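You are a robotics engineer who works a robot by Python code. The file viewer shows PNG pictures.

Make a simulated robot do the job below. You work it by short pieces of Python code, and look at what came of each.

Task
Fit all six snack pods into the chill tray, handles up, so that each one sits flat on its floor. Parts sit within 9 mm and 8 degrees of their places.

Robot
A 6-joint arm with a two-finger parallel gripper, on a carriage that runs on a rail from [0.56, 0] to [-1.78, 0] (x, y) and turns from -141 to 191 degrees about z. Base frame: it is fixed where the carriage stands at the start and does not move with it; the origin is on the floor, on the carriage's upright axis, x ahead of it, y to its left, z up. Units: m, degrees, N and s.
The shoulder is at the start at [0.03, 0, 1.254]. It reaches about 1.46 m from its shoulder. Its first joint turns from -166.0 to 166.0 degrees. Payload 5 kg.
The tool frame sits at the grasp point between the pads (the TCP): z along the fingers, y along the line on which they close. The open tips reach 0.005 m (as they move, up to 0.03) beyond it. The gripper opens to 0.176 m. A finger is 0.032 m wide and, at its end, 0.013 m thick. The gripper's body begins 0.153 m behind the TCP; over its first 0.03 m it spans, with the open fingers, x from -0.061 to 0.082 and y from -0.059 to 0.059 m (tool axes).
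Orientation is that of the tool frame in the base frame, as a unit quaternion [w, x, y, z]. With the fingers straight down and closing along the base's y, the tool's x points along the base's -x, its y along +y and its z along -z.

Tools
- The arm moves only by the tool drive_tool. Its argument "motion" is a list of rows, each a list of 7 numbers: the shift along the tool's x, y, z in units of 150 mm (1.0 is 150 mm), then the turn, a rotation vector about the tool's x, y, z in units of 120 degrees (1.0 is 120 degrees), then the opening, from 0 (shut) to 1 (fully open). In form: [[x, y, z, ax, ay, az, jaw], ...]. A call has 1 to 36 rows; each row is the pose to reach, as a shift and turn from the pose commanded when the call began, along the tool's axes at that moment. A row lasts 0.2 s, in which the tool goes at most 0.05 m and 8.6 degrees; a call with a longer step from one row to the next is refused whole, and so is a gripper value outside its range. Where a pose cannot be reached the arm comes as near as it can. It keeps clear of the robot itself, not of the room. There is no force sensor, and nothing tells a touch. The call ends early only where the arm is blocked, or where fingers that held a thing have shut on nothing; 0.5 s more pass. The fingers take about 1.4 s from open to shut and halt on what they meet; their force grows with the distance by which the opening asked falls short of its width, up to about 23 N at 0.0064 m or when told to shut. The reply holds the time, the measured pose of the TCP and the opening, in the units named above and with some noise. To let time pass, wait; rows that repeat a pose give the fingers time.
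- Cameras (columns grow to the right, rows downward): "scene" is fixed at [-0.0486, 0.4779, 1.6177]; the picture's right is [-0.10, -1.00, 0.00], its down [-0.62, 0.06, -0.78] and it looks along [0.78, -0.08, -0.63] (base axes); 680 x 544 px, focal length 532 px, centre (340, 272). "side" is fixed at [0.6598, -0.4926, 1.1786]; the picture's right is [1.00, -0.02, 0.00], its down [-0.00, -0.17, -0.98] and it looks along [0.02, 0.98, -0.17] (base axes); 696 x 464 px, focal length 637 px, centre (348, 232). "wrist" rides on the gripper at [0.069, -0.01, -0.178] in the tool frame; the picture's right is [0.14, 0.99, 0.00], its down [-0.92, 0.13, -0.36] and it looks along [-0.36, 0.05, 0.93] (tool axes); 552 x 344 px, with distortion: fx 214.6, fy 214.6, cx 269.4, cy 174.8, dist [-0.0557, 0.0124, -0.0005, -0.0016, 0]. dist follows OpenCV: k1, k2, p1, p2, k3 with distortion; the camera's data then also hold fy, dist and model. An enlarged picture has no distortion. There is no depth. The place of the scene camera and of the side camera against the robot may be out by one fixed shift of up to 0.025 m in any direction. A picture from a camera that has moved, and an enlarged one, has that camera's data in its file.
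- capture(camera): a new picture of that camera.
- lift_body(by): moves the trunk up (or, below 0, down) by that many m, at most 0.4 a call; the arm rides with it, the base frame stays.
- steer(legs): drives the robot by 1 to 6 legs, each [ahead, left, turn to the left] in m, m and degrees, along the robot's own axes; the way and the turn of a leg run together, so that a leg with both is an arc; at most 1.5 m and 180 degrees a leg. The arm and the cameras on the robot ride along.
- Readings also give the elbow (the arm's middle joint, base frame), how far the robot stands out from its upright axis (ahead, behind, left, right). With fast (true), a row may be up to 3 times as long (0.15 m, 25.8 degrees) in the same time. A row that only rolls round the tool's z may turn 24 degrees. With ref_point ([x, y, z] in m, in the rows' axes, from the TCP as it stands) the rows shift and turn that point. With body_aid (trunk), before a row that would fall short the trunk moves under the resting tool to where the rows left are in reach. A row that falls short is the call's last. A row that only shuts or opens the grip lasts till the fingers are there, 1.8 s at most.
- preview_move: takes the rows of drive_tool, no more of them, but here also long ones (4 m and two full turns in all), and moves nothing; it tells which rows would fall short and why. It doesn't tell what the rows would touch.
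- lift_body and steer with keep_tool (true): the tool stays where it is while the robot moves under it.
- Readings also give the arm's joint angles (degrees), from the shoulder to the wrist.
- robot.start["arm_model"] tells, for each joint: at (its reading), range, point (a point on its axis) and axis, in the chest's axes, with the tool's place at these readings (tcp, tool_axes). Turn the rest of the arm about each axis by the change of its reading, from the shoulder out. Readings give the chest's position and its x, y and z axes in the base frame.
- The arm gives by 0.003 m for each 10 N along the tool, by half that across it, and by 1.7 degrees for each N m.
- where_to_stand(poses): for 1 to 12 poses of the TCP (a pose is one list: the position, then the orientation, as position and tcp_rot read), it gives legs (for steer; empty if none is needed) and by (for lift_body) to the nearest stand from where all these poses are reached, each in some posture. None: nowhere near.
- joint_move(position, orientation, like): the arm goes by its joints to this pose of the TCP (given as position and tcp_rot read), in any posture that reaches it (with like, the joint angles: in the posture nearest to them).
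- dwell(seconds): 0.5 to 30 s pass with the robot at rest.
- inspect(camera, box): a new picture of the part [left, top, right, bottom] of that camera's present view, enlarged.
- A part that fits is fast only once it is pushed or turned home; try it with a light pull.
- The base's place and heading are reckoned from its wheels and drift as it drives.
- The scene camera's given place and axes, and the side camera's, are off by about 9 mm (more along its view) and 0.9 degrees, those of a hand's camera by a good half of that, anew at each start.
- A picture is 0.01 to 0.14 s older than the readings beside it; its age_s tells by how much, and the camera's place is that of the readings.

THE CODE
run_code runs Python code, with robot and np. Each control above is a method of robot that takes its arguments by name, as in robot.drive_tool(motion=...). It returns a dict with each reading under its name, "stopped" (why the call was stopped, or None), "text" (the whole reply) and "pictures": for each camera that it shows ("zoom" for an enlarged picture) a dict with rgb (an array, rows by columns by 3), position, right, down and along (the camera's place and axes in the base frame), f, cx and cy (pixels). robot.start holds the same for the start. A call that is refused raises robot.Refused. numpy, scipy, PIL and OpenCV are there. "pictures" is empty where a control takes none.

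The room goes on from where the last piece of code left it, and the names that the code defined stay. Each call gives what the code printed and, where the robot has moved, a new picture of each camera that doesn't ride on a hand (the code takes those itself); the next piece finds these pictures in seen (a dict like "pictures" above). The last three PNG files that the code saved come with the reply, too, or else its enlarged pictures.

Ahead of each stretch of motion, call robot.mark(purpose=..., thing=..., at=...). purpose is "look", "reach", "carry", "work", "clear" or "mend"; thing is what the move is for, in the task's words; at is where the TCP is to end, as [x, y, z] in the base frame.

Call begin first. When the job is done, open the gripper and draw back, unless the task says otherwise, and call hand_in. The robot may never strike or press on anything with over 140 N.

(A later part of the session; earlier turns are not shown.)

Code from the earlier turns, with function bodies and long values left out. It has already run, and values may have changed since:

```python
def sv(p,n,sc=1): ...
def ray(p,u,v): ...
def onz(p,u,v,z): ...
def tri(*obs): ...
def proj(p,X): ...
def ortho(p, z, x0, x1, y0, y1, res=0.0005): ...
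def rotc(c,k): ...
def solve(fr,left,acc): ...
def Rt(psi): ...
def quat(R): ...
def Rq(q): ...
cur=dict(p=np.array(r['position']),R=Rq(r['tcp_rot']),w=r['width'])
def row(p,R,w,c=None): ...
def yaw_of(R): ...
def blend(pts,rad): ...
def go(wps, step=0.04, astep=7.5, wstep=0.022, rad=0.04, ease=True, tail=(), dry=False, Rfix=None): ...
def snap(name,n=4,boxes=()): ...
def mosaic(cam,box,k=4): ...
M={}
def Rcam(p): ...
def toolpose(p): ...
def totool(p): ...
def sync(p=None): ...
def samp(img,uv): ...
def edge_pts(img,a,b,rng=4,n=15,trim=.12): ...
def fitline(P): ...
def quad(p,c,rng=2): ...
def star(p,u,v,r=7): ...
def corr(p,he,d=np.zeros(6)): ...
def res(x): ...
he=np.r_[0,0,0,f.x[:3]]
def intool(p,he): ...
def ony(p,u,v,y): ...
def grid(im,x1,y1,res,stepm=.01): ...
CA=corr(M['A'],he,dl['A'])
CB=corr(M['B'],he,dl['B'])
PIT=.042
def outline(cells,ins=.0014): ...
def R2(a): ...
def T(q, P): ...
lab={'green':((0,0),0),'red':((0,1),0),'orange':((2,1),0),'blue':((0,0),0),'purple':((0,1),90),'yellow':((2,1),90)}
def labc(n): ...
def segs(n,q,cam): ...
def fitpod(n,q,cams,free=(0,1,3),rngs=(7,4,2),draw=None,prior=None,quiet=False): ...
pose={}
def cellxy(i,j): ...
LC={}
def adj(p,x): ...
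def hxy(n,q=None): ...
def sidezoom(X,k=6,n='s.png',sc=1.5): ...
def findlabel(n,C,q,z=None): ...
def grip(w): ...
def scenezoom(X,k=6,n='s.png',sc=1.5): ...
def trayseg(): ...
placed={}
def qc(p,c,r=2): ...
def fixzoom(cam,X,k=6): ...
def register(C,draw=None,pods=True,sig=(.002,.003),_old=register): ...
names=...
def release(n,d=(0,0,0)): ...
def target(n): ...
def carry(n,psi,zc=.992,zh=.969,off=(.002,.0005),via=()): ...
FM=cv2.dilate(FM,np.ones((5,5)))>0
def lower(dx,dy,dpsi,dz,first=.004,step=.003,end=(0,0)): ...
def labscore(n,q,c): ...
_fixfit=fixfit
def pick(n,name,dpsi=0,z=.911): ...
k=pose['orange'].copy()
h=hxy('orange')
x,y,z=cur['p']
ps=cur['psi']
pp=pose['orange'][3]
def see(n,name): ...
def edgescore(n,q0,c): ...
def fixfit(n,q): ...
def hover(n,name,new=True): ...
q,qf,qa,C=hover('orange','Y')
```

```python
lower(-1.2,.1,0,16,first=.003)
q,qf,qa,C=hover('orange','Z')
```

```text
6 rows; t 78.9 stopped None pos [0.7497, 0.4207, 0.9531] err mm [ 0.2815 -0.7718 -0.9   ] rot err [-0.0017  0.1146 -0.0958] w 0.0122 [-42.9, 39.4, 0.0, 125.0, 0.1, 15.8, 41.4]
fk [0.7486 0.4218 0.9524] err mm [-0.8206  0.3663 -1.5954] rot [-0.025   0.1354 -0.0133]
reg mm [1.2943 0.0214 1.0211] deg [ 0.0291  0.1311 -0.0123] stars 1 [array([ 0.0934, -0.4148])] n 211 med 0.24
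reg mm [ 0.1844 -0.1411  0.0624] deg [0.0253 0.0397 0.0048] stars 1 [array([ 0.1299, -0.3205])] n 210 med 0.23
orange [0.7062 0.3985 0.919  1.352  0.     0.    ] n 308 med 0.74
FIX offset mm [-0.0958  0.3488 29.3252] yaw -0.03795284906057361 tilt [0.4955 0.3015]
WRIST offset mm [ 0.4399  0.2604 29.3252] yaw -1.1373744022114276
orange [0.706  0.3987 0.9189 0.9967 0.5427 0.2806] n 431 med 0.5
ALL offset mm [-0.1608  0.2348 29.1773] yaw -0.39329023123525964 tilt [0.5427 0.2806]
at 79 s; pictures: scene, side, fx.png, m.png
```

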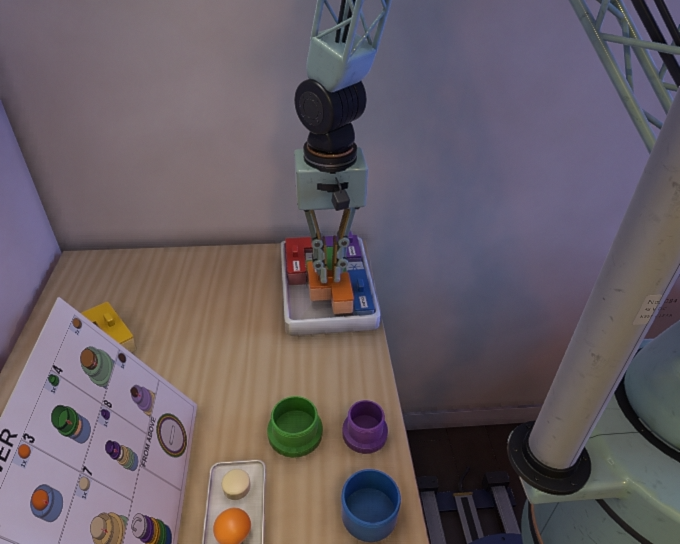

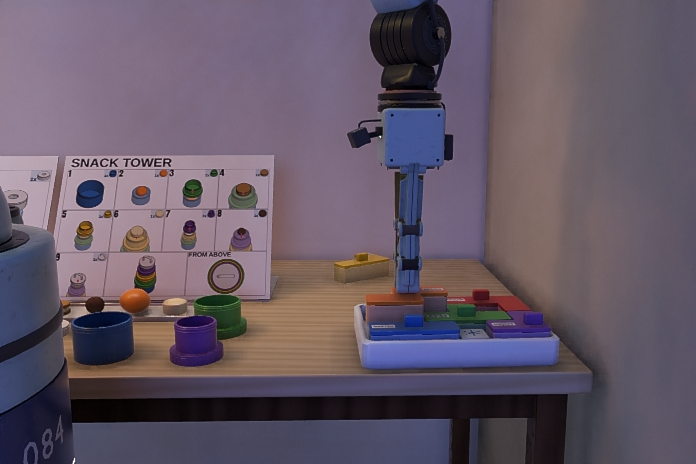

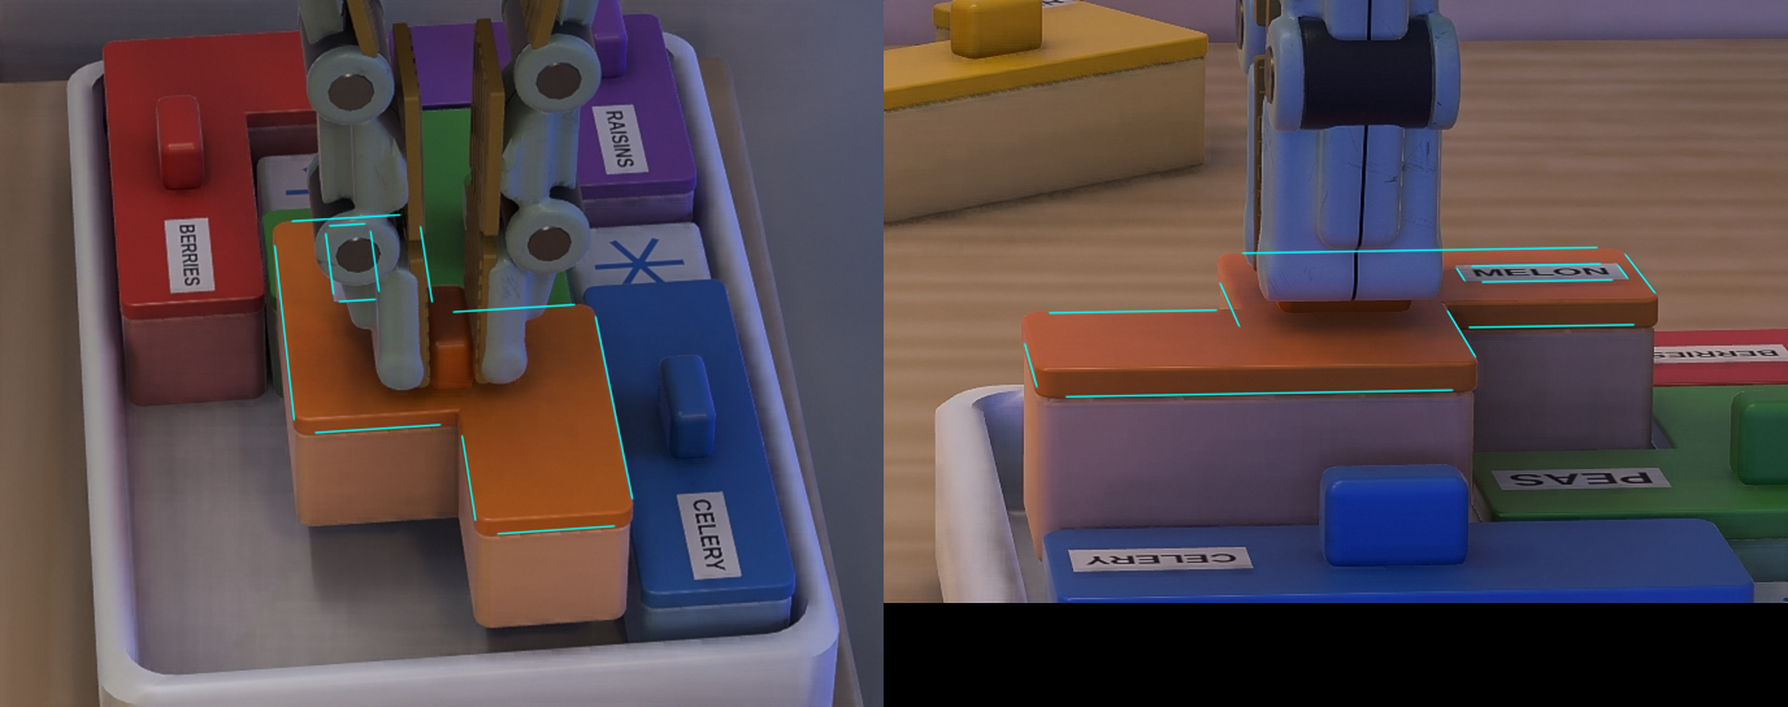

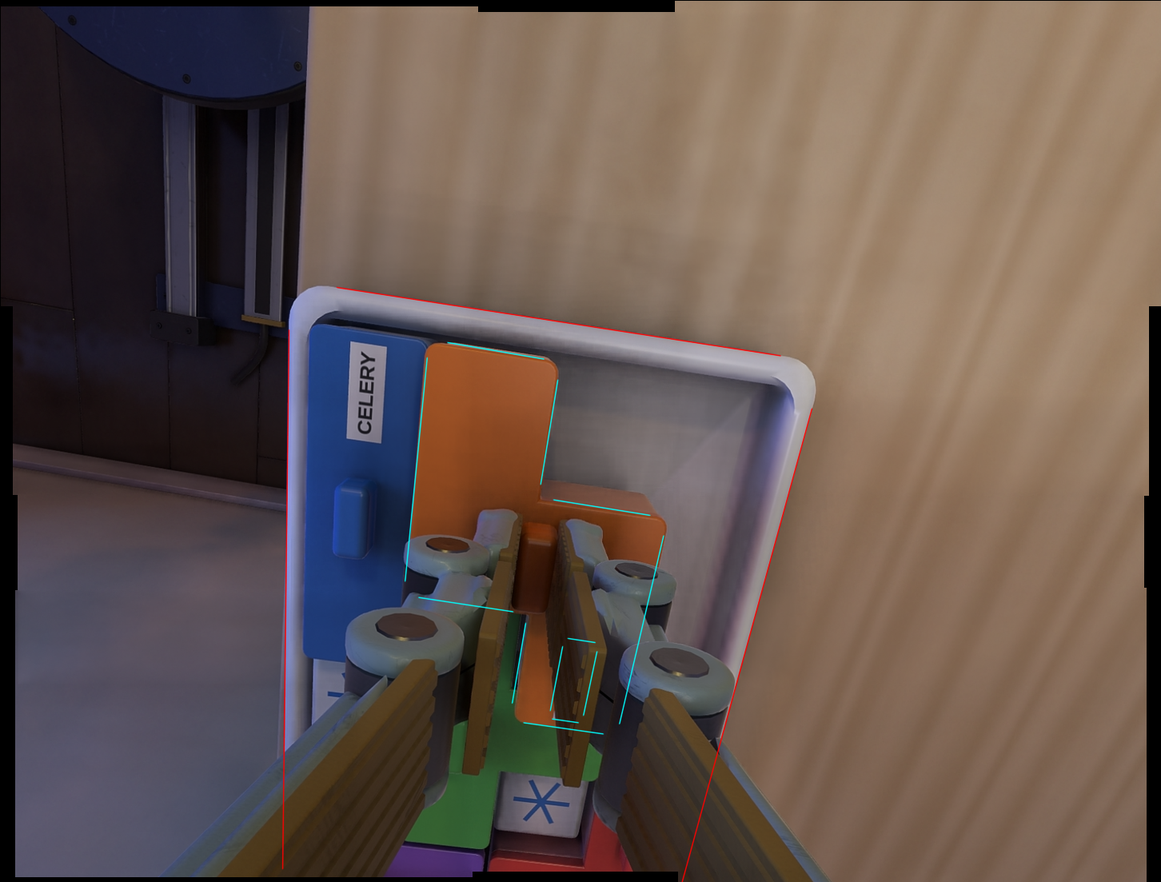

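```python
lower(.3,0,0.1,29.6,first=.003)
q,qf,qa,C=hover('orange','Z2')
```

```text
10 rows; t 81.1 stopped None pos [0.7487, 0.421, 0.926] err mm [-1.0185 -0.4718  1.6   ] rot err [-0.0018  0.1146 -0.1958] w 0.0122 [-42.9, 42.0, 0.0, 125.1, 0.1, 13.1, 41.4]
fk [0.7492 0.4216 0.9238] err mm [-0.4834  0.141  -0.5893] rot [-0.0965  0.1182 -0.0319]
reg mm [1.1114 0.2009 1.052 ] deg [ 0.116   0.215  -0.0886] stars 1 [array([ 0.0547, -0.5031])] n 224 med 0.23
reg mm [ 0.2005 -0.1624  0.0874] deg [ 0.0361  0.0509 -0.001 ] stars 1 [array([ 0.1233, -0.3574])] n 224 med 0.22
orange [0.7064 0.3989 0.8904 1.3218 0.     0.    ] n 277 med 0.4
FIX offset mm [0.1351 0.6502 0.7423] yaw -0.0682075549708634 tilt [-0.2672 -0.5696]
WRIST offset mm [0.6977 0.6542 0.7423] yaw -0.140446000593903
orange [ 0.7064  0.3989  0.8905  1.2842 -0.228  -0.0239] n 406 med 0.48
ALL offset mm [0.1375 0.6717 0.7661] yaw -0.1057959612502517 tilt [-0.228  -0.0239]
at 81 s; pictures: scene, side, fx.png, m.png
```

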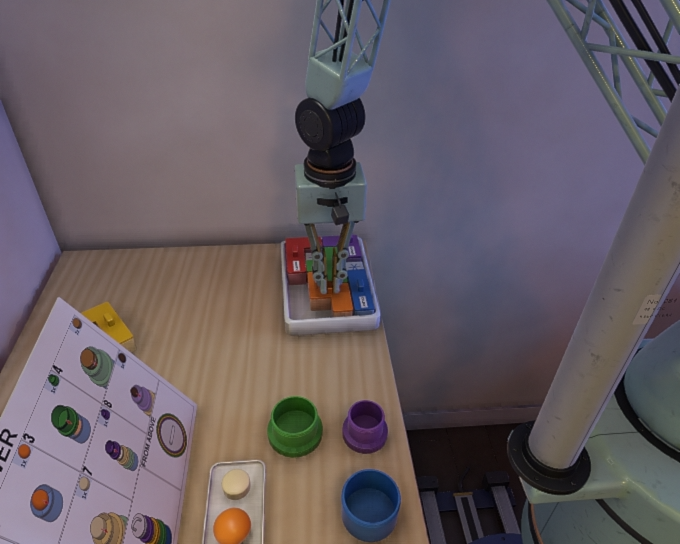

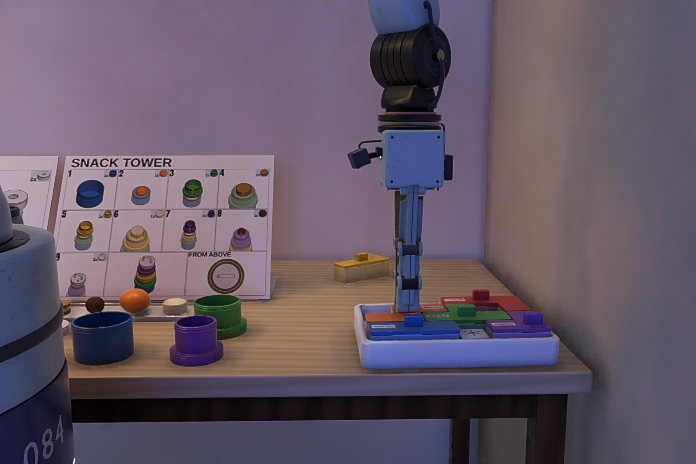

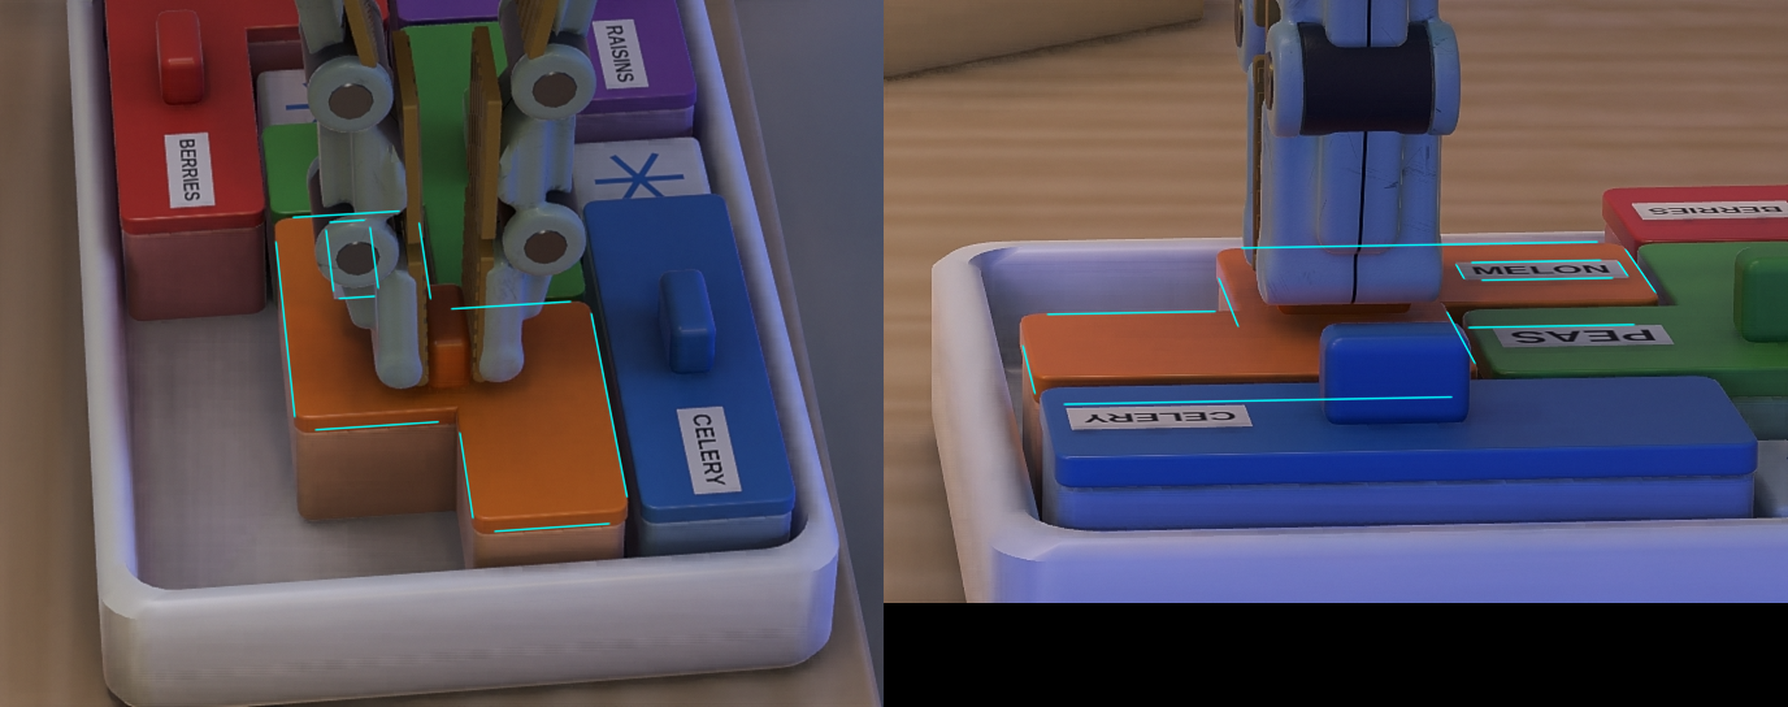

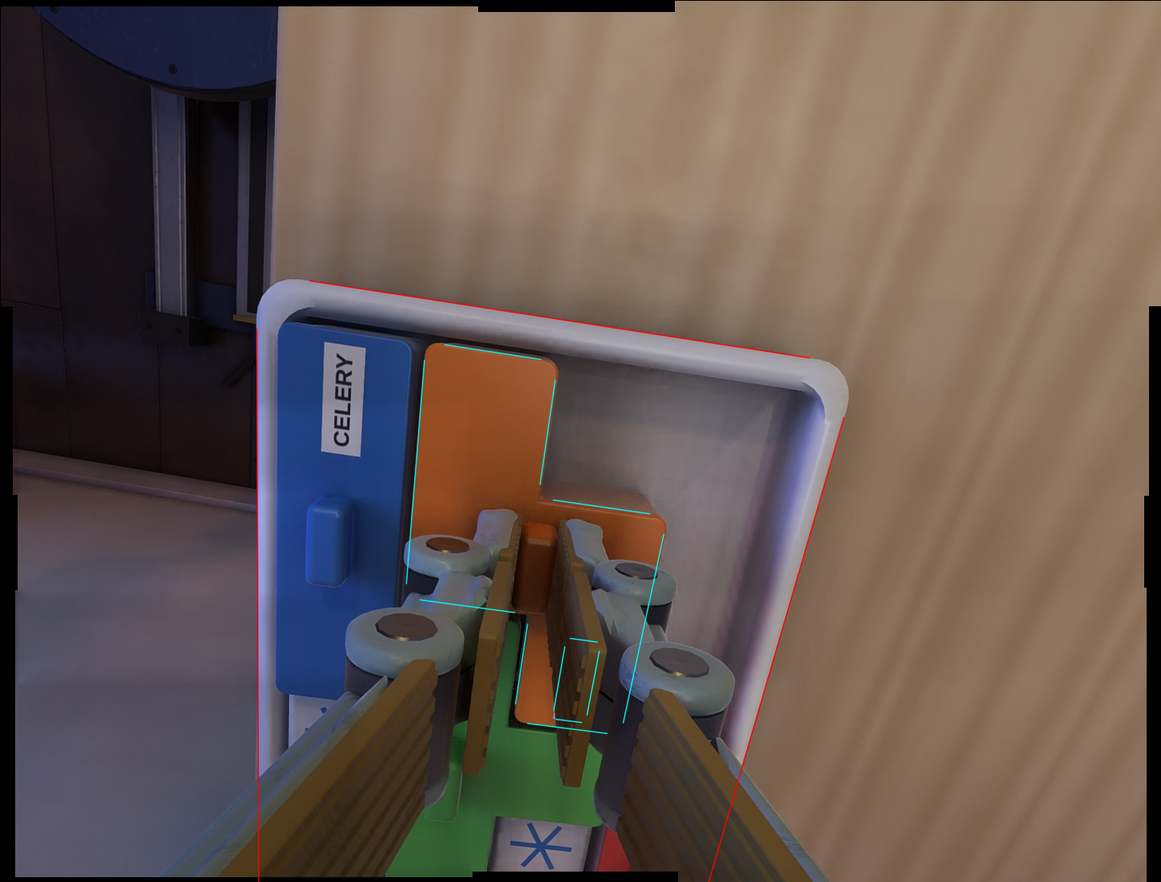

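```python
release('orange',(0,-.0005,-.0008))
h=hxy('yellow');x,y,z=cur['p'];ps=cur['psi'];pp=pose['yellow'][3]
robot.mark(purpose='reach',thing=names['yellow'],at=[h[0],h[1],.911])
o=go([(x,y,.982,ps,.046),(h[0],h[1],.976,pp,.06),(h[0],h[1],.94,pp,.06)],step=.034,rad=.03)
sync()
placed['orange']=fixfit('orange',target('orange'))
pose['yellow'],C=see('yellow','Y1')
print(proj(C,hxy('yellow')+[0,0,.0145]))
```

```text
released 82.0 0.0455 None
16 rows; t 85.7 stopped None pos [0.7014, 0.8455, 0.9387] err mm [-0.5618  0.0225 -1.3   ] rot err [-0.3624  0.0071  0.1726] w 0.0586 [-64.4, 57.2, 0.0, 77.2, -0.1, 45.9, 29.8]
fk [0.7028 0.8451 0.938 ] err mm [ 0.863  -0.3614 -1.9582] rot [-0.2485  0.1437  0.142 ]
orange [0.7064 0.3988 0.8899 1.3524 0.     0.    ] n 310 med 0.35
FIX offset mm [0.0417 0.6362 0.1862] yaw -0.03758698787317005 tilt [-0.01   -0.1412]
label not found
yellow [ 0.6674  0.8219  0.8757 34.6739  0.      0.    ] n 196 med 0.27
handle [0.7019 0.8458 0.8757]
[[674.4576 684.0659]]
at 86 s; pictures: scene, side, fx.png, m.png
```

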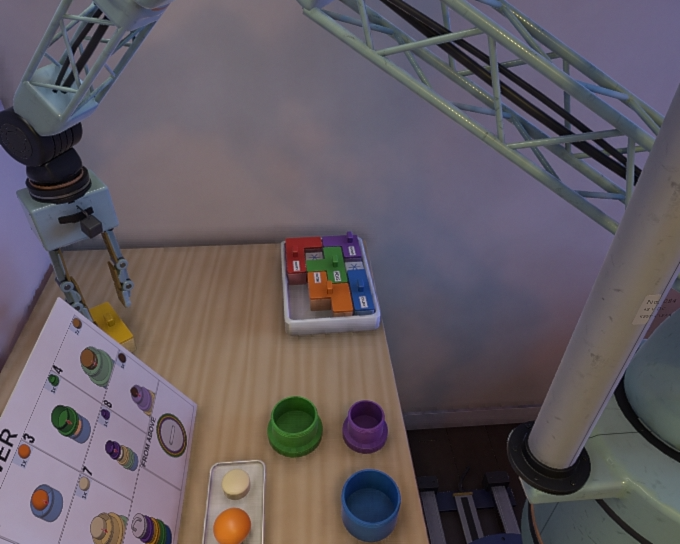

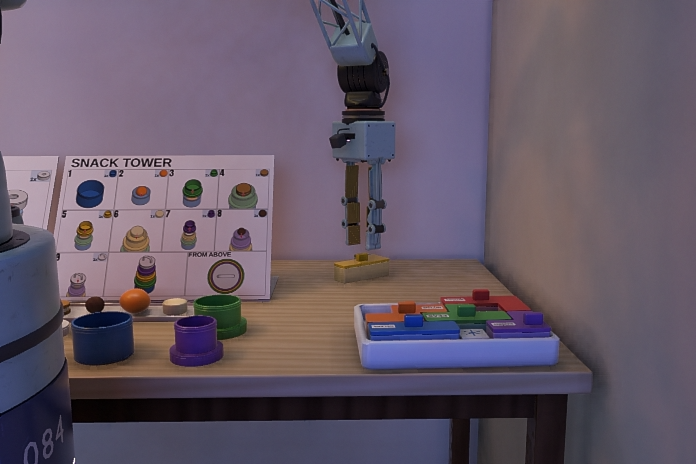

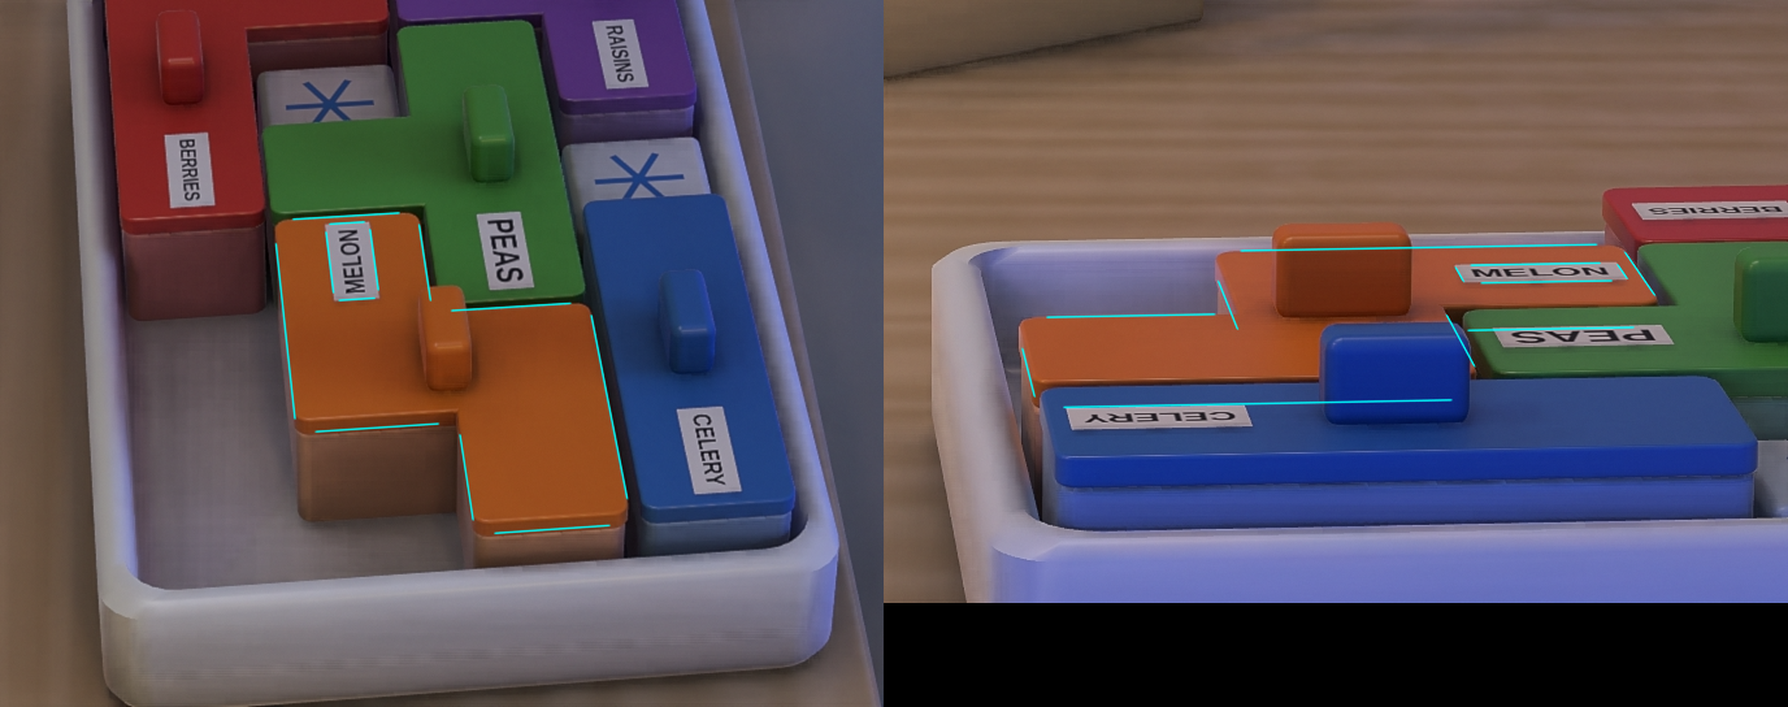

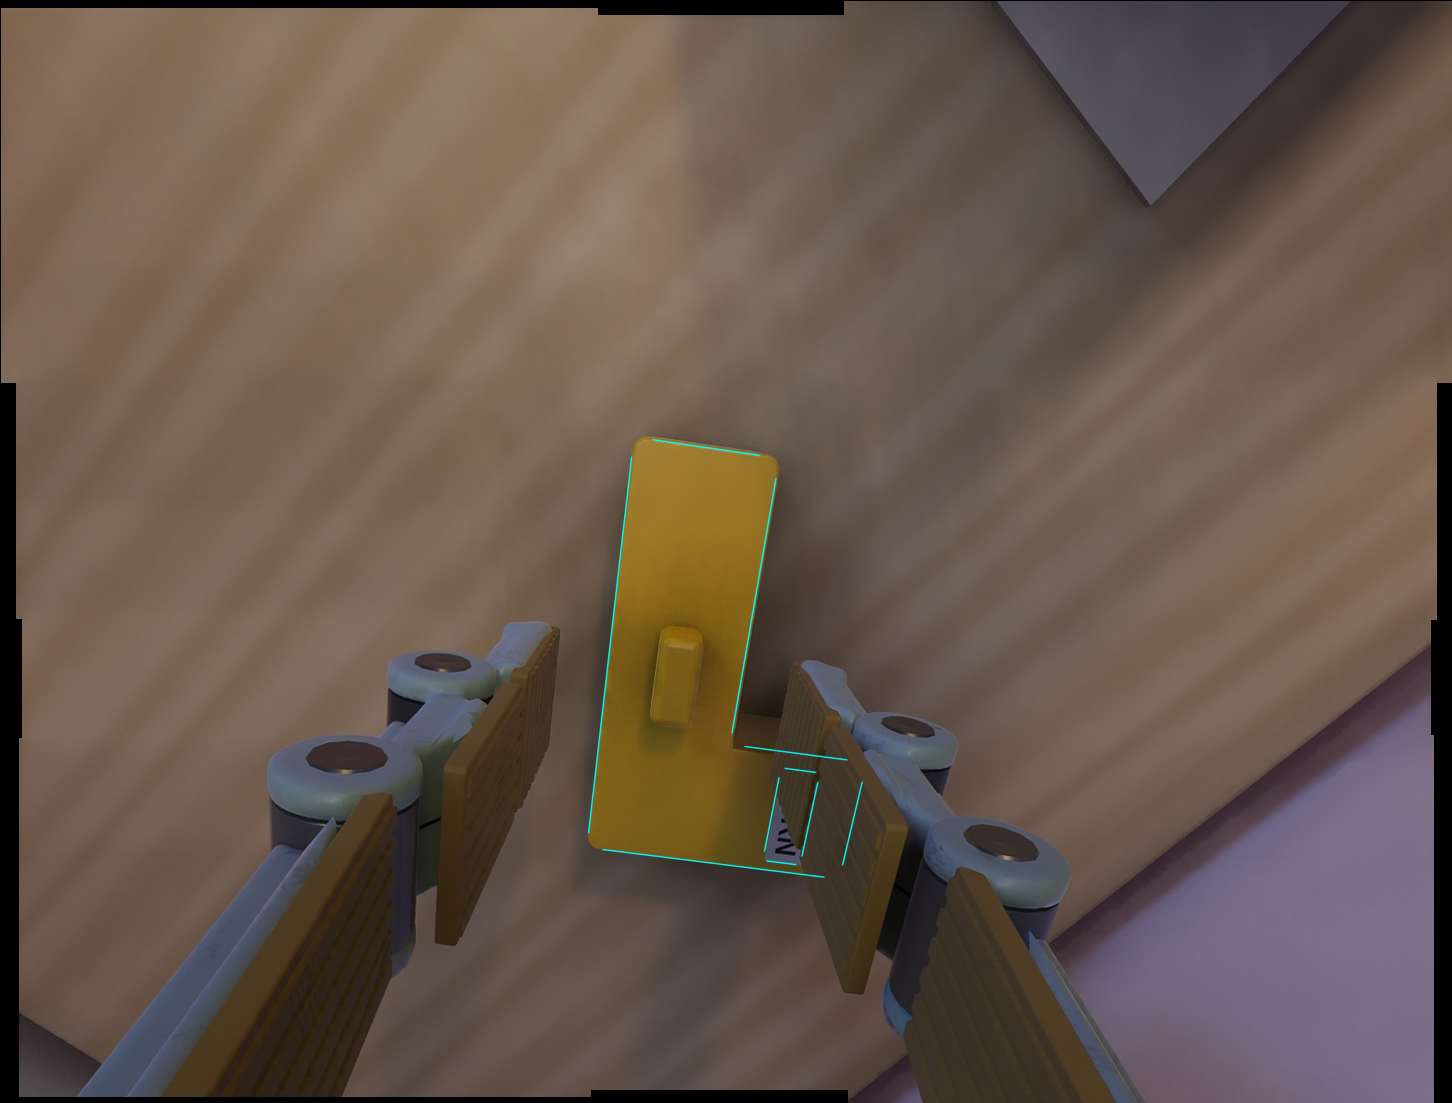

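```python
pick('yellow','Y1',z=.912)
t=hxy('yellow',target('yellow'))[:2]+[.0015,.001];x,y,z=cur['p']
robot.mark(purpose='carry',thing=names['yellow'],at=[t[0],t[1],.925])
o=go([(x,y,.985,cur['psi'],0),(t[0]-.006,t[1]+.05,.999,178,0),(t[0],t[1],.999,181.6,0),(t[0],t[1],.971,181.6,0)],step=.028,astep=8.3,rad=.025);sync()
q,qf,qa,C=hover('yellow','Y2')
```

```text
corr [-0.9283  0.6526] -0.09906905555425283
7 rows; t 88.0 stopped None pos [0.7006, 0.847, 0.9099] err mm [-0.4335  0.8699 -2.1   ] rot err [-0.2529  0.0414  0.2717] w 0.0122 [-64.5, 58.8, 0.0, 77.2, 0.0, 44.2, 29.9]
fk [0.7    0.8459 0.9104] err mm [-1.     -0.2548 -1.6318] rot [-0.1625  0.0791  0.2317]
23 rows; t 93.1 stopped None pos [0.7448, 0.4856, 0.9701] err mm [-2.9903  1.4468 -0.9   ] rot err [ 0.1162 -0.113   0.2333] w 0.0122 [-47.2, 39.4, 0.0, 119.7, -0.3, 20.7, -134.2]
fk [0.7456 0.4847 0.9706] err mm [-2.1529  0.5378 -0.4181] rot [ 0.068  -0.2321  0.26  ]
reg mm [ 1.4162  1.2726 -2.3287] deg [-0.5923  0.172   0.0322] stars 1 [array([ 0.0547, -0.7479])] n 306 med 0.19
reg mm [ 0.1564  0.6274 -0.3445] deg [-0.1338  0.0314 -0.005 ] stars 1 [array([ 0.0688, -0.7392])] n 307 med 0.12
yellow [  0.7879   0.484    0.9335 181.0351   0.       0.    ] n 341 med 0.92
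FIX offset mm [-0.3479  0.0791 43.7596] yaw -0.35489077111554934 tilt [0.7751 0.1645]
WRIST offset mm [-0.1437  0.8732 43.7596] yaw -0.38961685529648094
yellow [  0.7881   0.4846   0.9333 181.3827   0.7735   0.2916] n 434 med 0.62
ALL offset mm [-0.2206  0.4245 43.7913] yaw -0.007308263775712476 tilt [0.7735 0.2916]
at 93 s; pictures: scene, side, fx.png, m.png
```

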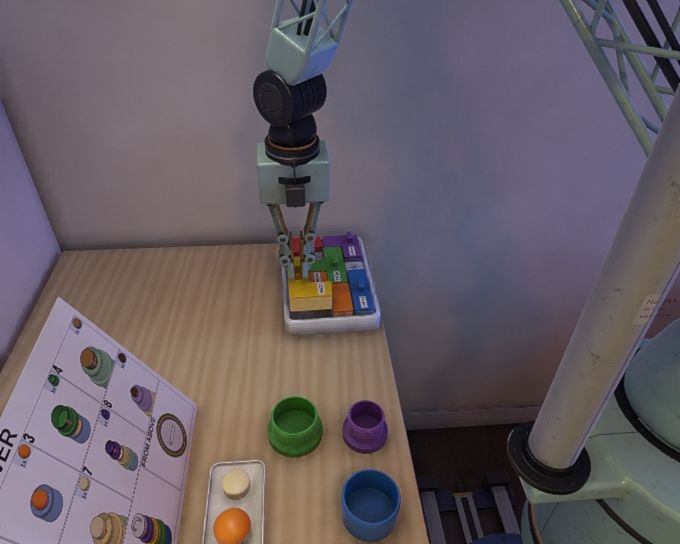

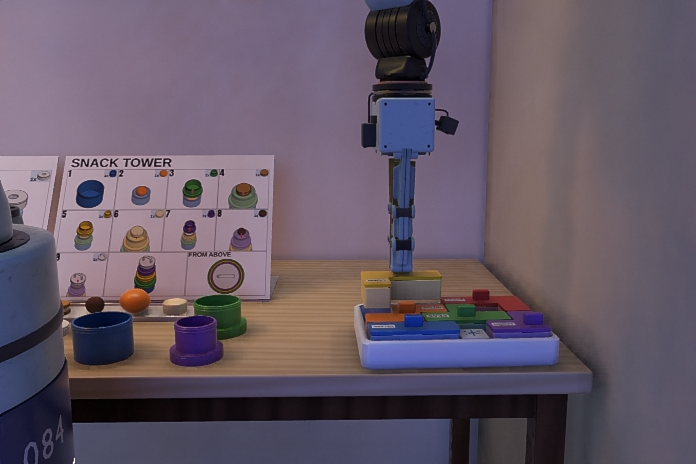

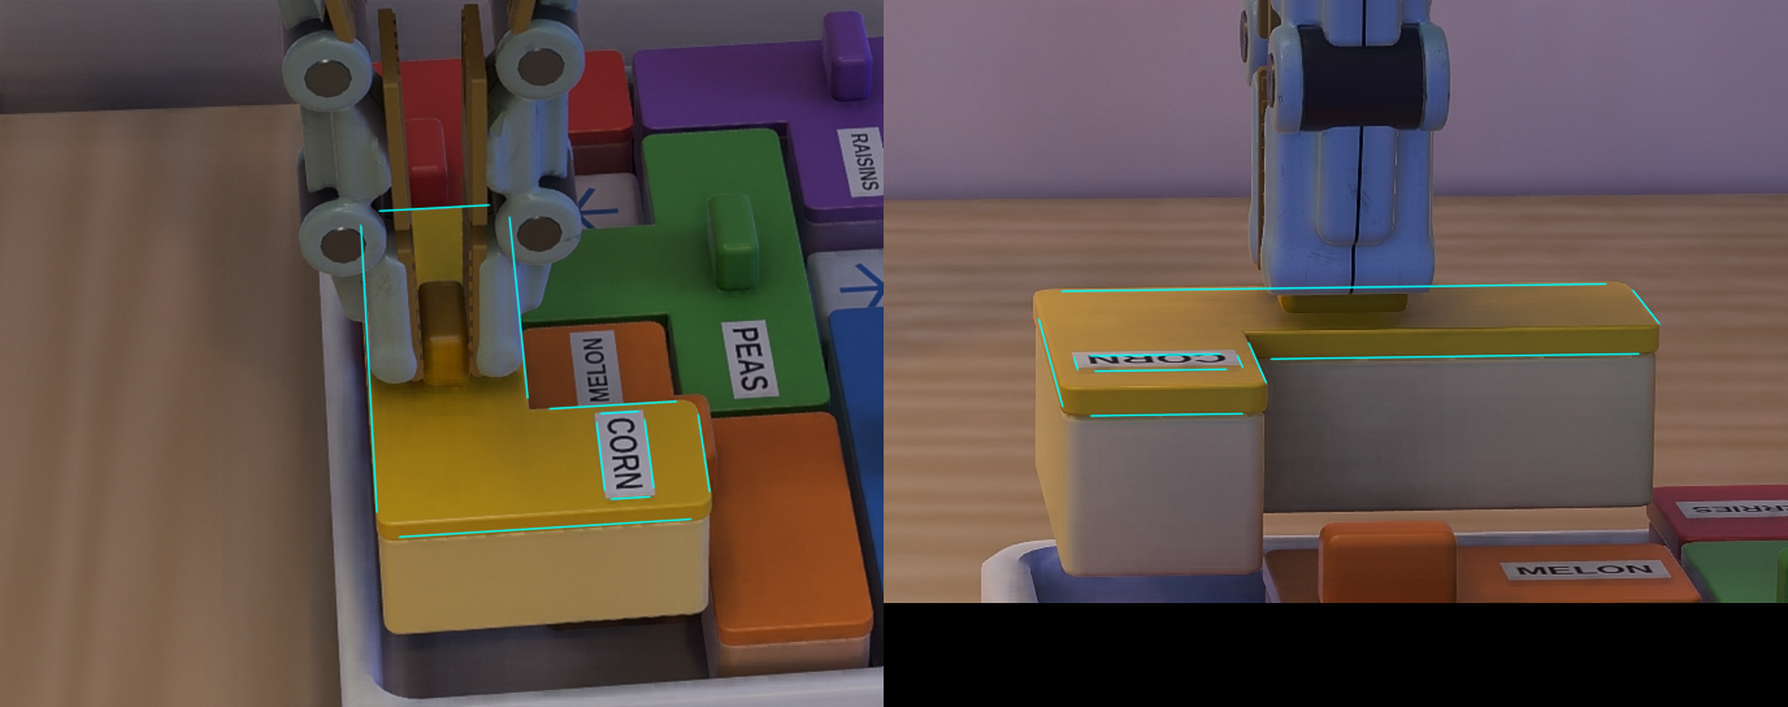

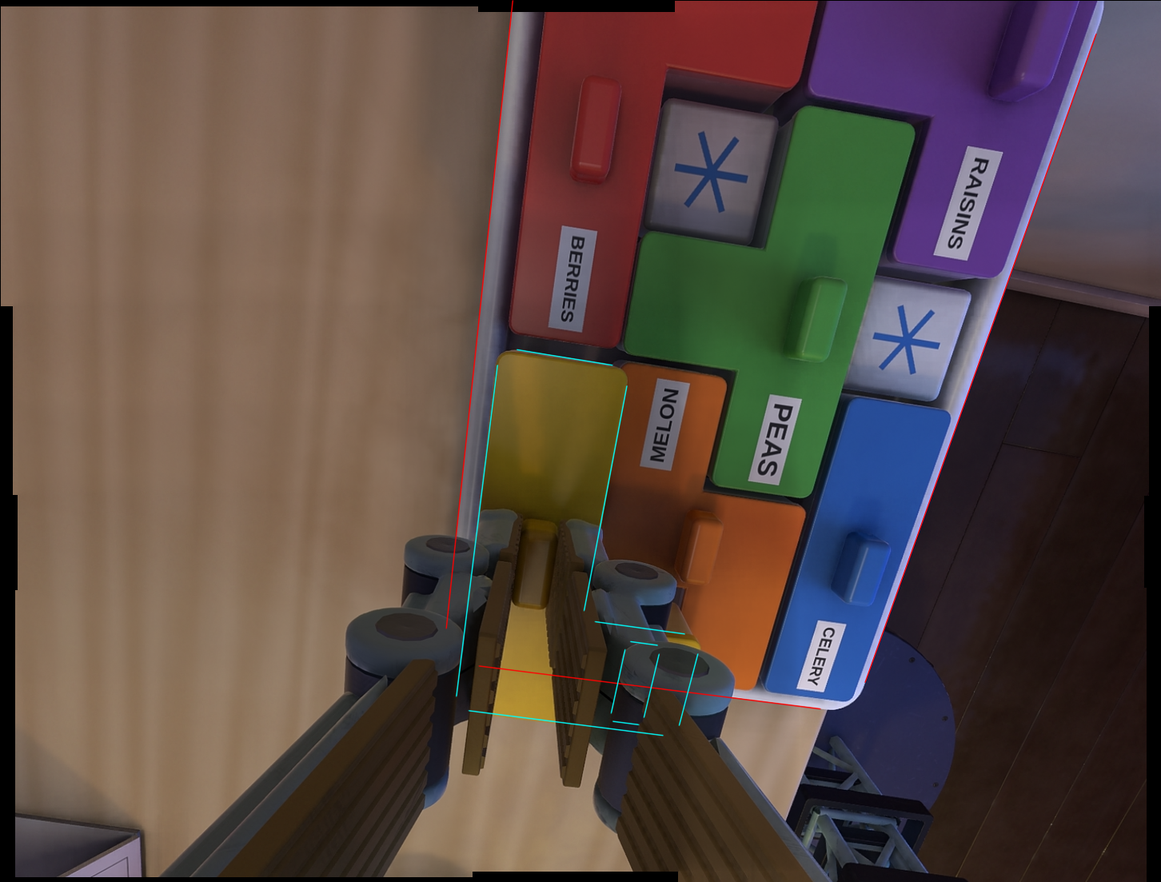

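```python
lower(-.4,.2,.15,14,first=.003)
q,qf,qa,C=hover('yellow','Y3')
```

```text
5 rows; t 94.5 stopped None pos [0.7459, 0.4839, 0.9567] err mm [-1.4903 -0.4532 -0.3   ] rot err [ 0.2309 -0.1111 -0.1458] w 0.0122 [-47.1, 40.6, 0.0, 119.7, -0.1, 19.4, -134.3]
fk [0.7476 0.4832 0.9546] err mm [ 0.2014 -1.1129 -2.3534] rot [ 0.1485 -0.1639 -0.0586]
reg mm [ 0.6659 -0.1303  1.2891] deg [-0.0329  0.1893 -0.0504] stars 2 [array([-1.2809, -0.1936]), array([ 1.3563, -0.2625])] n 317 med 0.43
reg mm [ 0.3308  0.4047 -0.1969] deg [-0.0848  0.0569 -0.0226] stars 2 [array([-1.1936, -0.1185]), array([ 1.4663, -0.1566])] n 318 med 0.44
yellow [  0.7883   0.4836   0.9198 180.918    0.       0.    ] n 342 med 0.73
FIX offset mm [ 0.0215 -0.2328 30.1005] yaw -0.47200976563502195 tilt [0.626  0.1544]
WRIST offset mm [ 1.009  -0.2733 30.1005] yaw -0.2852255323028885
yellow [  0.7878   0.4836   0.9199 181.0265   0.9506  -0.0204] n 429 med 0.49
ALL offset mm [-0.4972 -0.277  30.2218] yaw -0.3634656973790129 tilt [ 0.9506 -0.0204]
at 94 s; pictures: scene, side, fx.png, m.png
```

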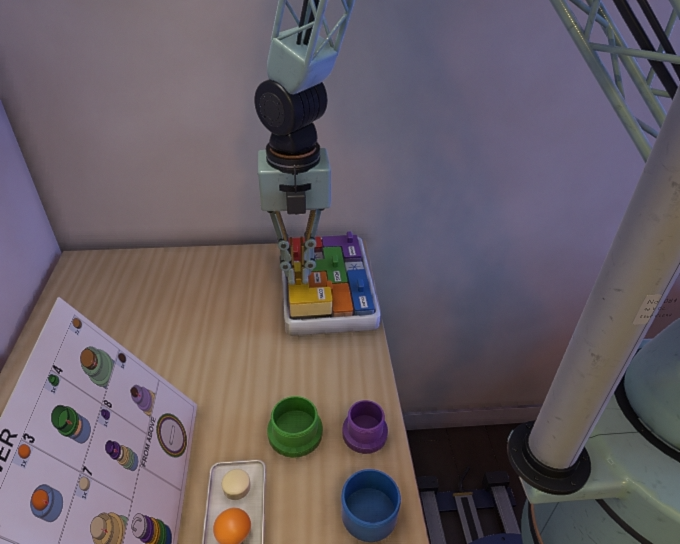

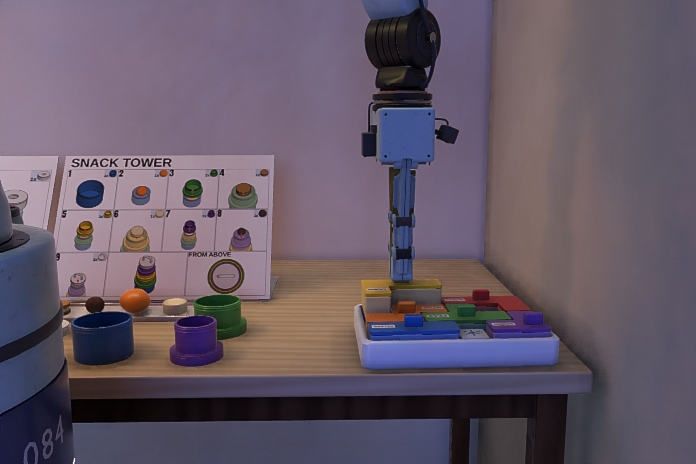

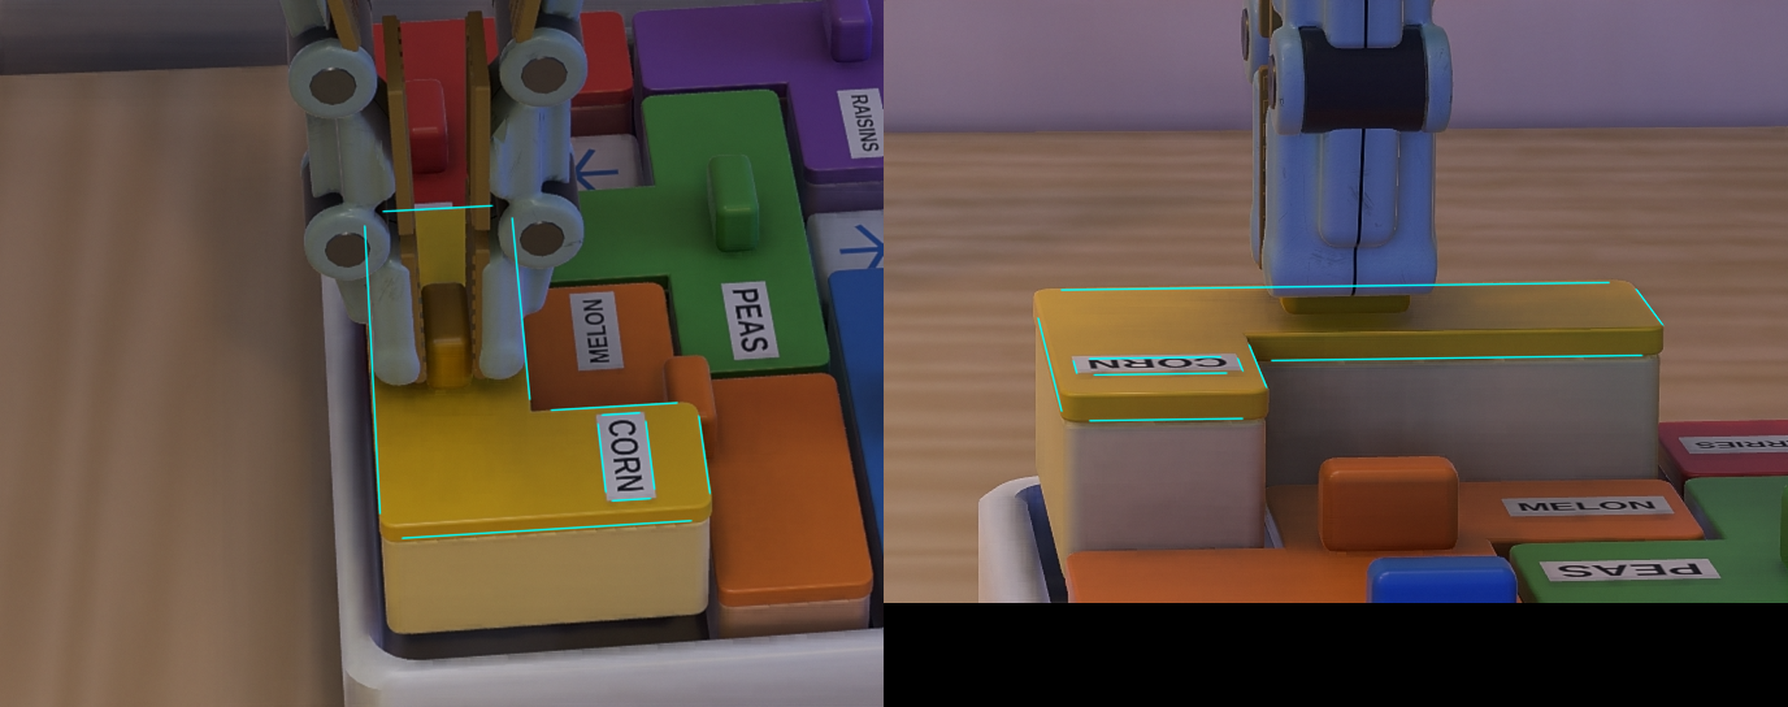

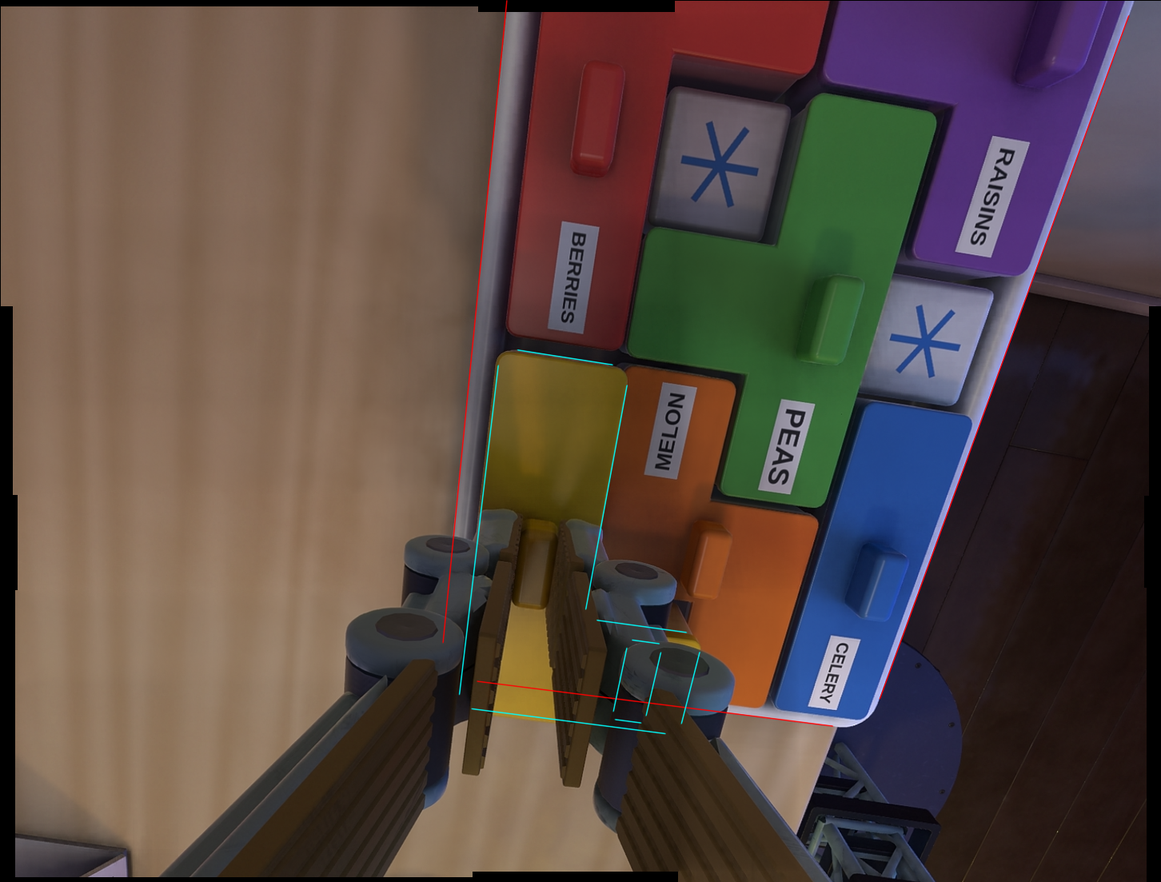

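```python
lower(.1,.4,.1,30.6,first=.003)
q,qf,qa,C=hover('yellow','Y4')
```

```text
11 rows; t 97.0 stopped None pos [0.7468, 0.4852, 0.9252] err mm [-0.6903  0.4468 -1.2   ] rot err [ 0.1164 -0.1127 -0.2458] w 0.0122 [-47.1, 43.2, 0.0, 119.8, -0.2, 16.8, -134.3]
fk [0.7479 0.4858 0.925 ] err mm [ 0.3911  1.0039 -1.4325] rot [ 0.2191 -0.2192 -0.0726]
reg mm [-4.3242  0.44    0.691 ] deg [-0.2078  0.0652  0.0355] stars 2 [array([0.2844, 0.2809]), array([-0.421 , -0.1605])] n 159 med 0.97
reg mm [-0.4366  1.2159 -1.3387] deg [-0.7788  0.075   1.4936] stars 2 [array([ 0.7398, -0.9941]), array([-0.5016,  0.9162])] n 270 med 0.83
yellow [  0.7884   0.484    0.8907 180.812    0.       0.    ] n 295 med 0.57
FIX offset mm [0.071  0.2575 0.9573] yaw -0.5779511482773501 tilt [-0.2265  0.0627]
WRIST offset mm [-0.1224 -0.3965  0.9573] yaw 0.6736466393397507
yellow [  0.7882   0.4841   0.8906 180.9322  -0.2113   0.078 ] n 380 med 0.49
ALL offset mm [-0.0829  0.2905  0.9466] yaw -0.457755524186382 tilt [-0.2113  0.078 ]
at 97 s; pictures: scene, side, fx.png, m.png
```

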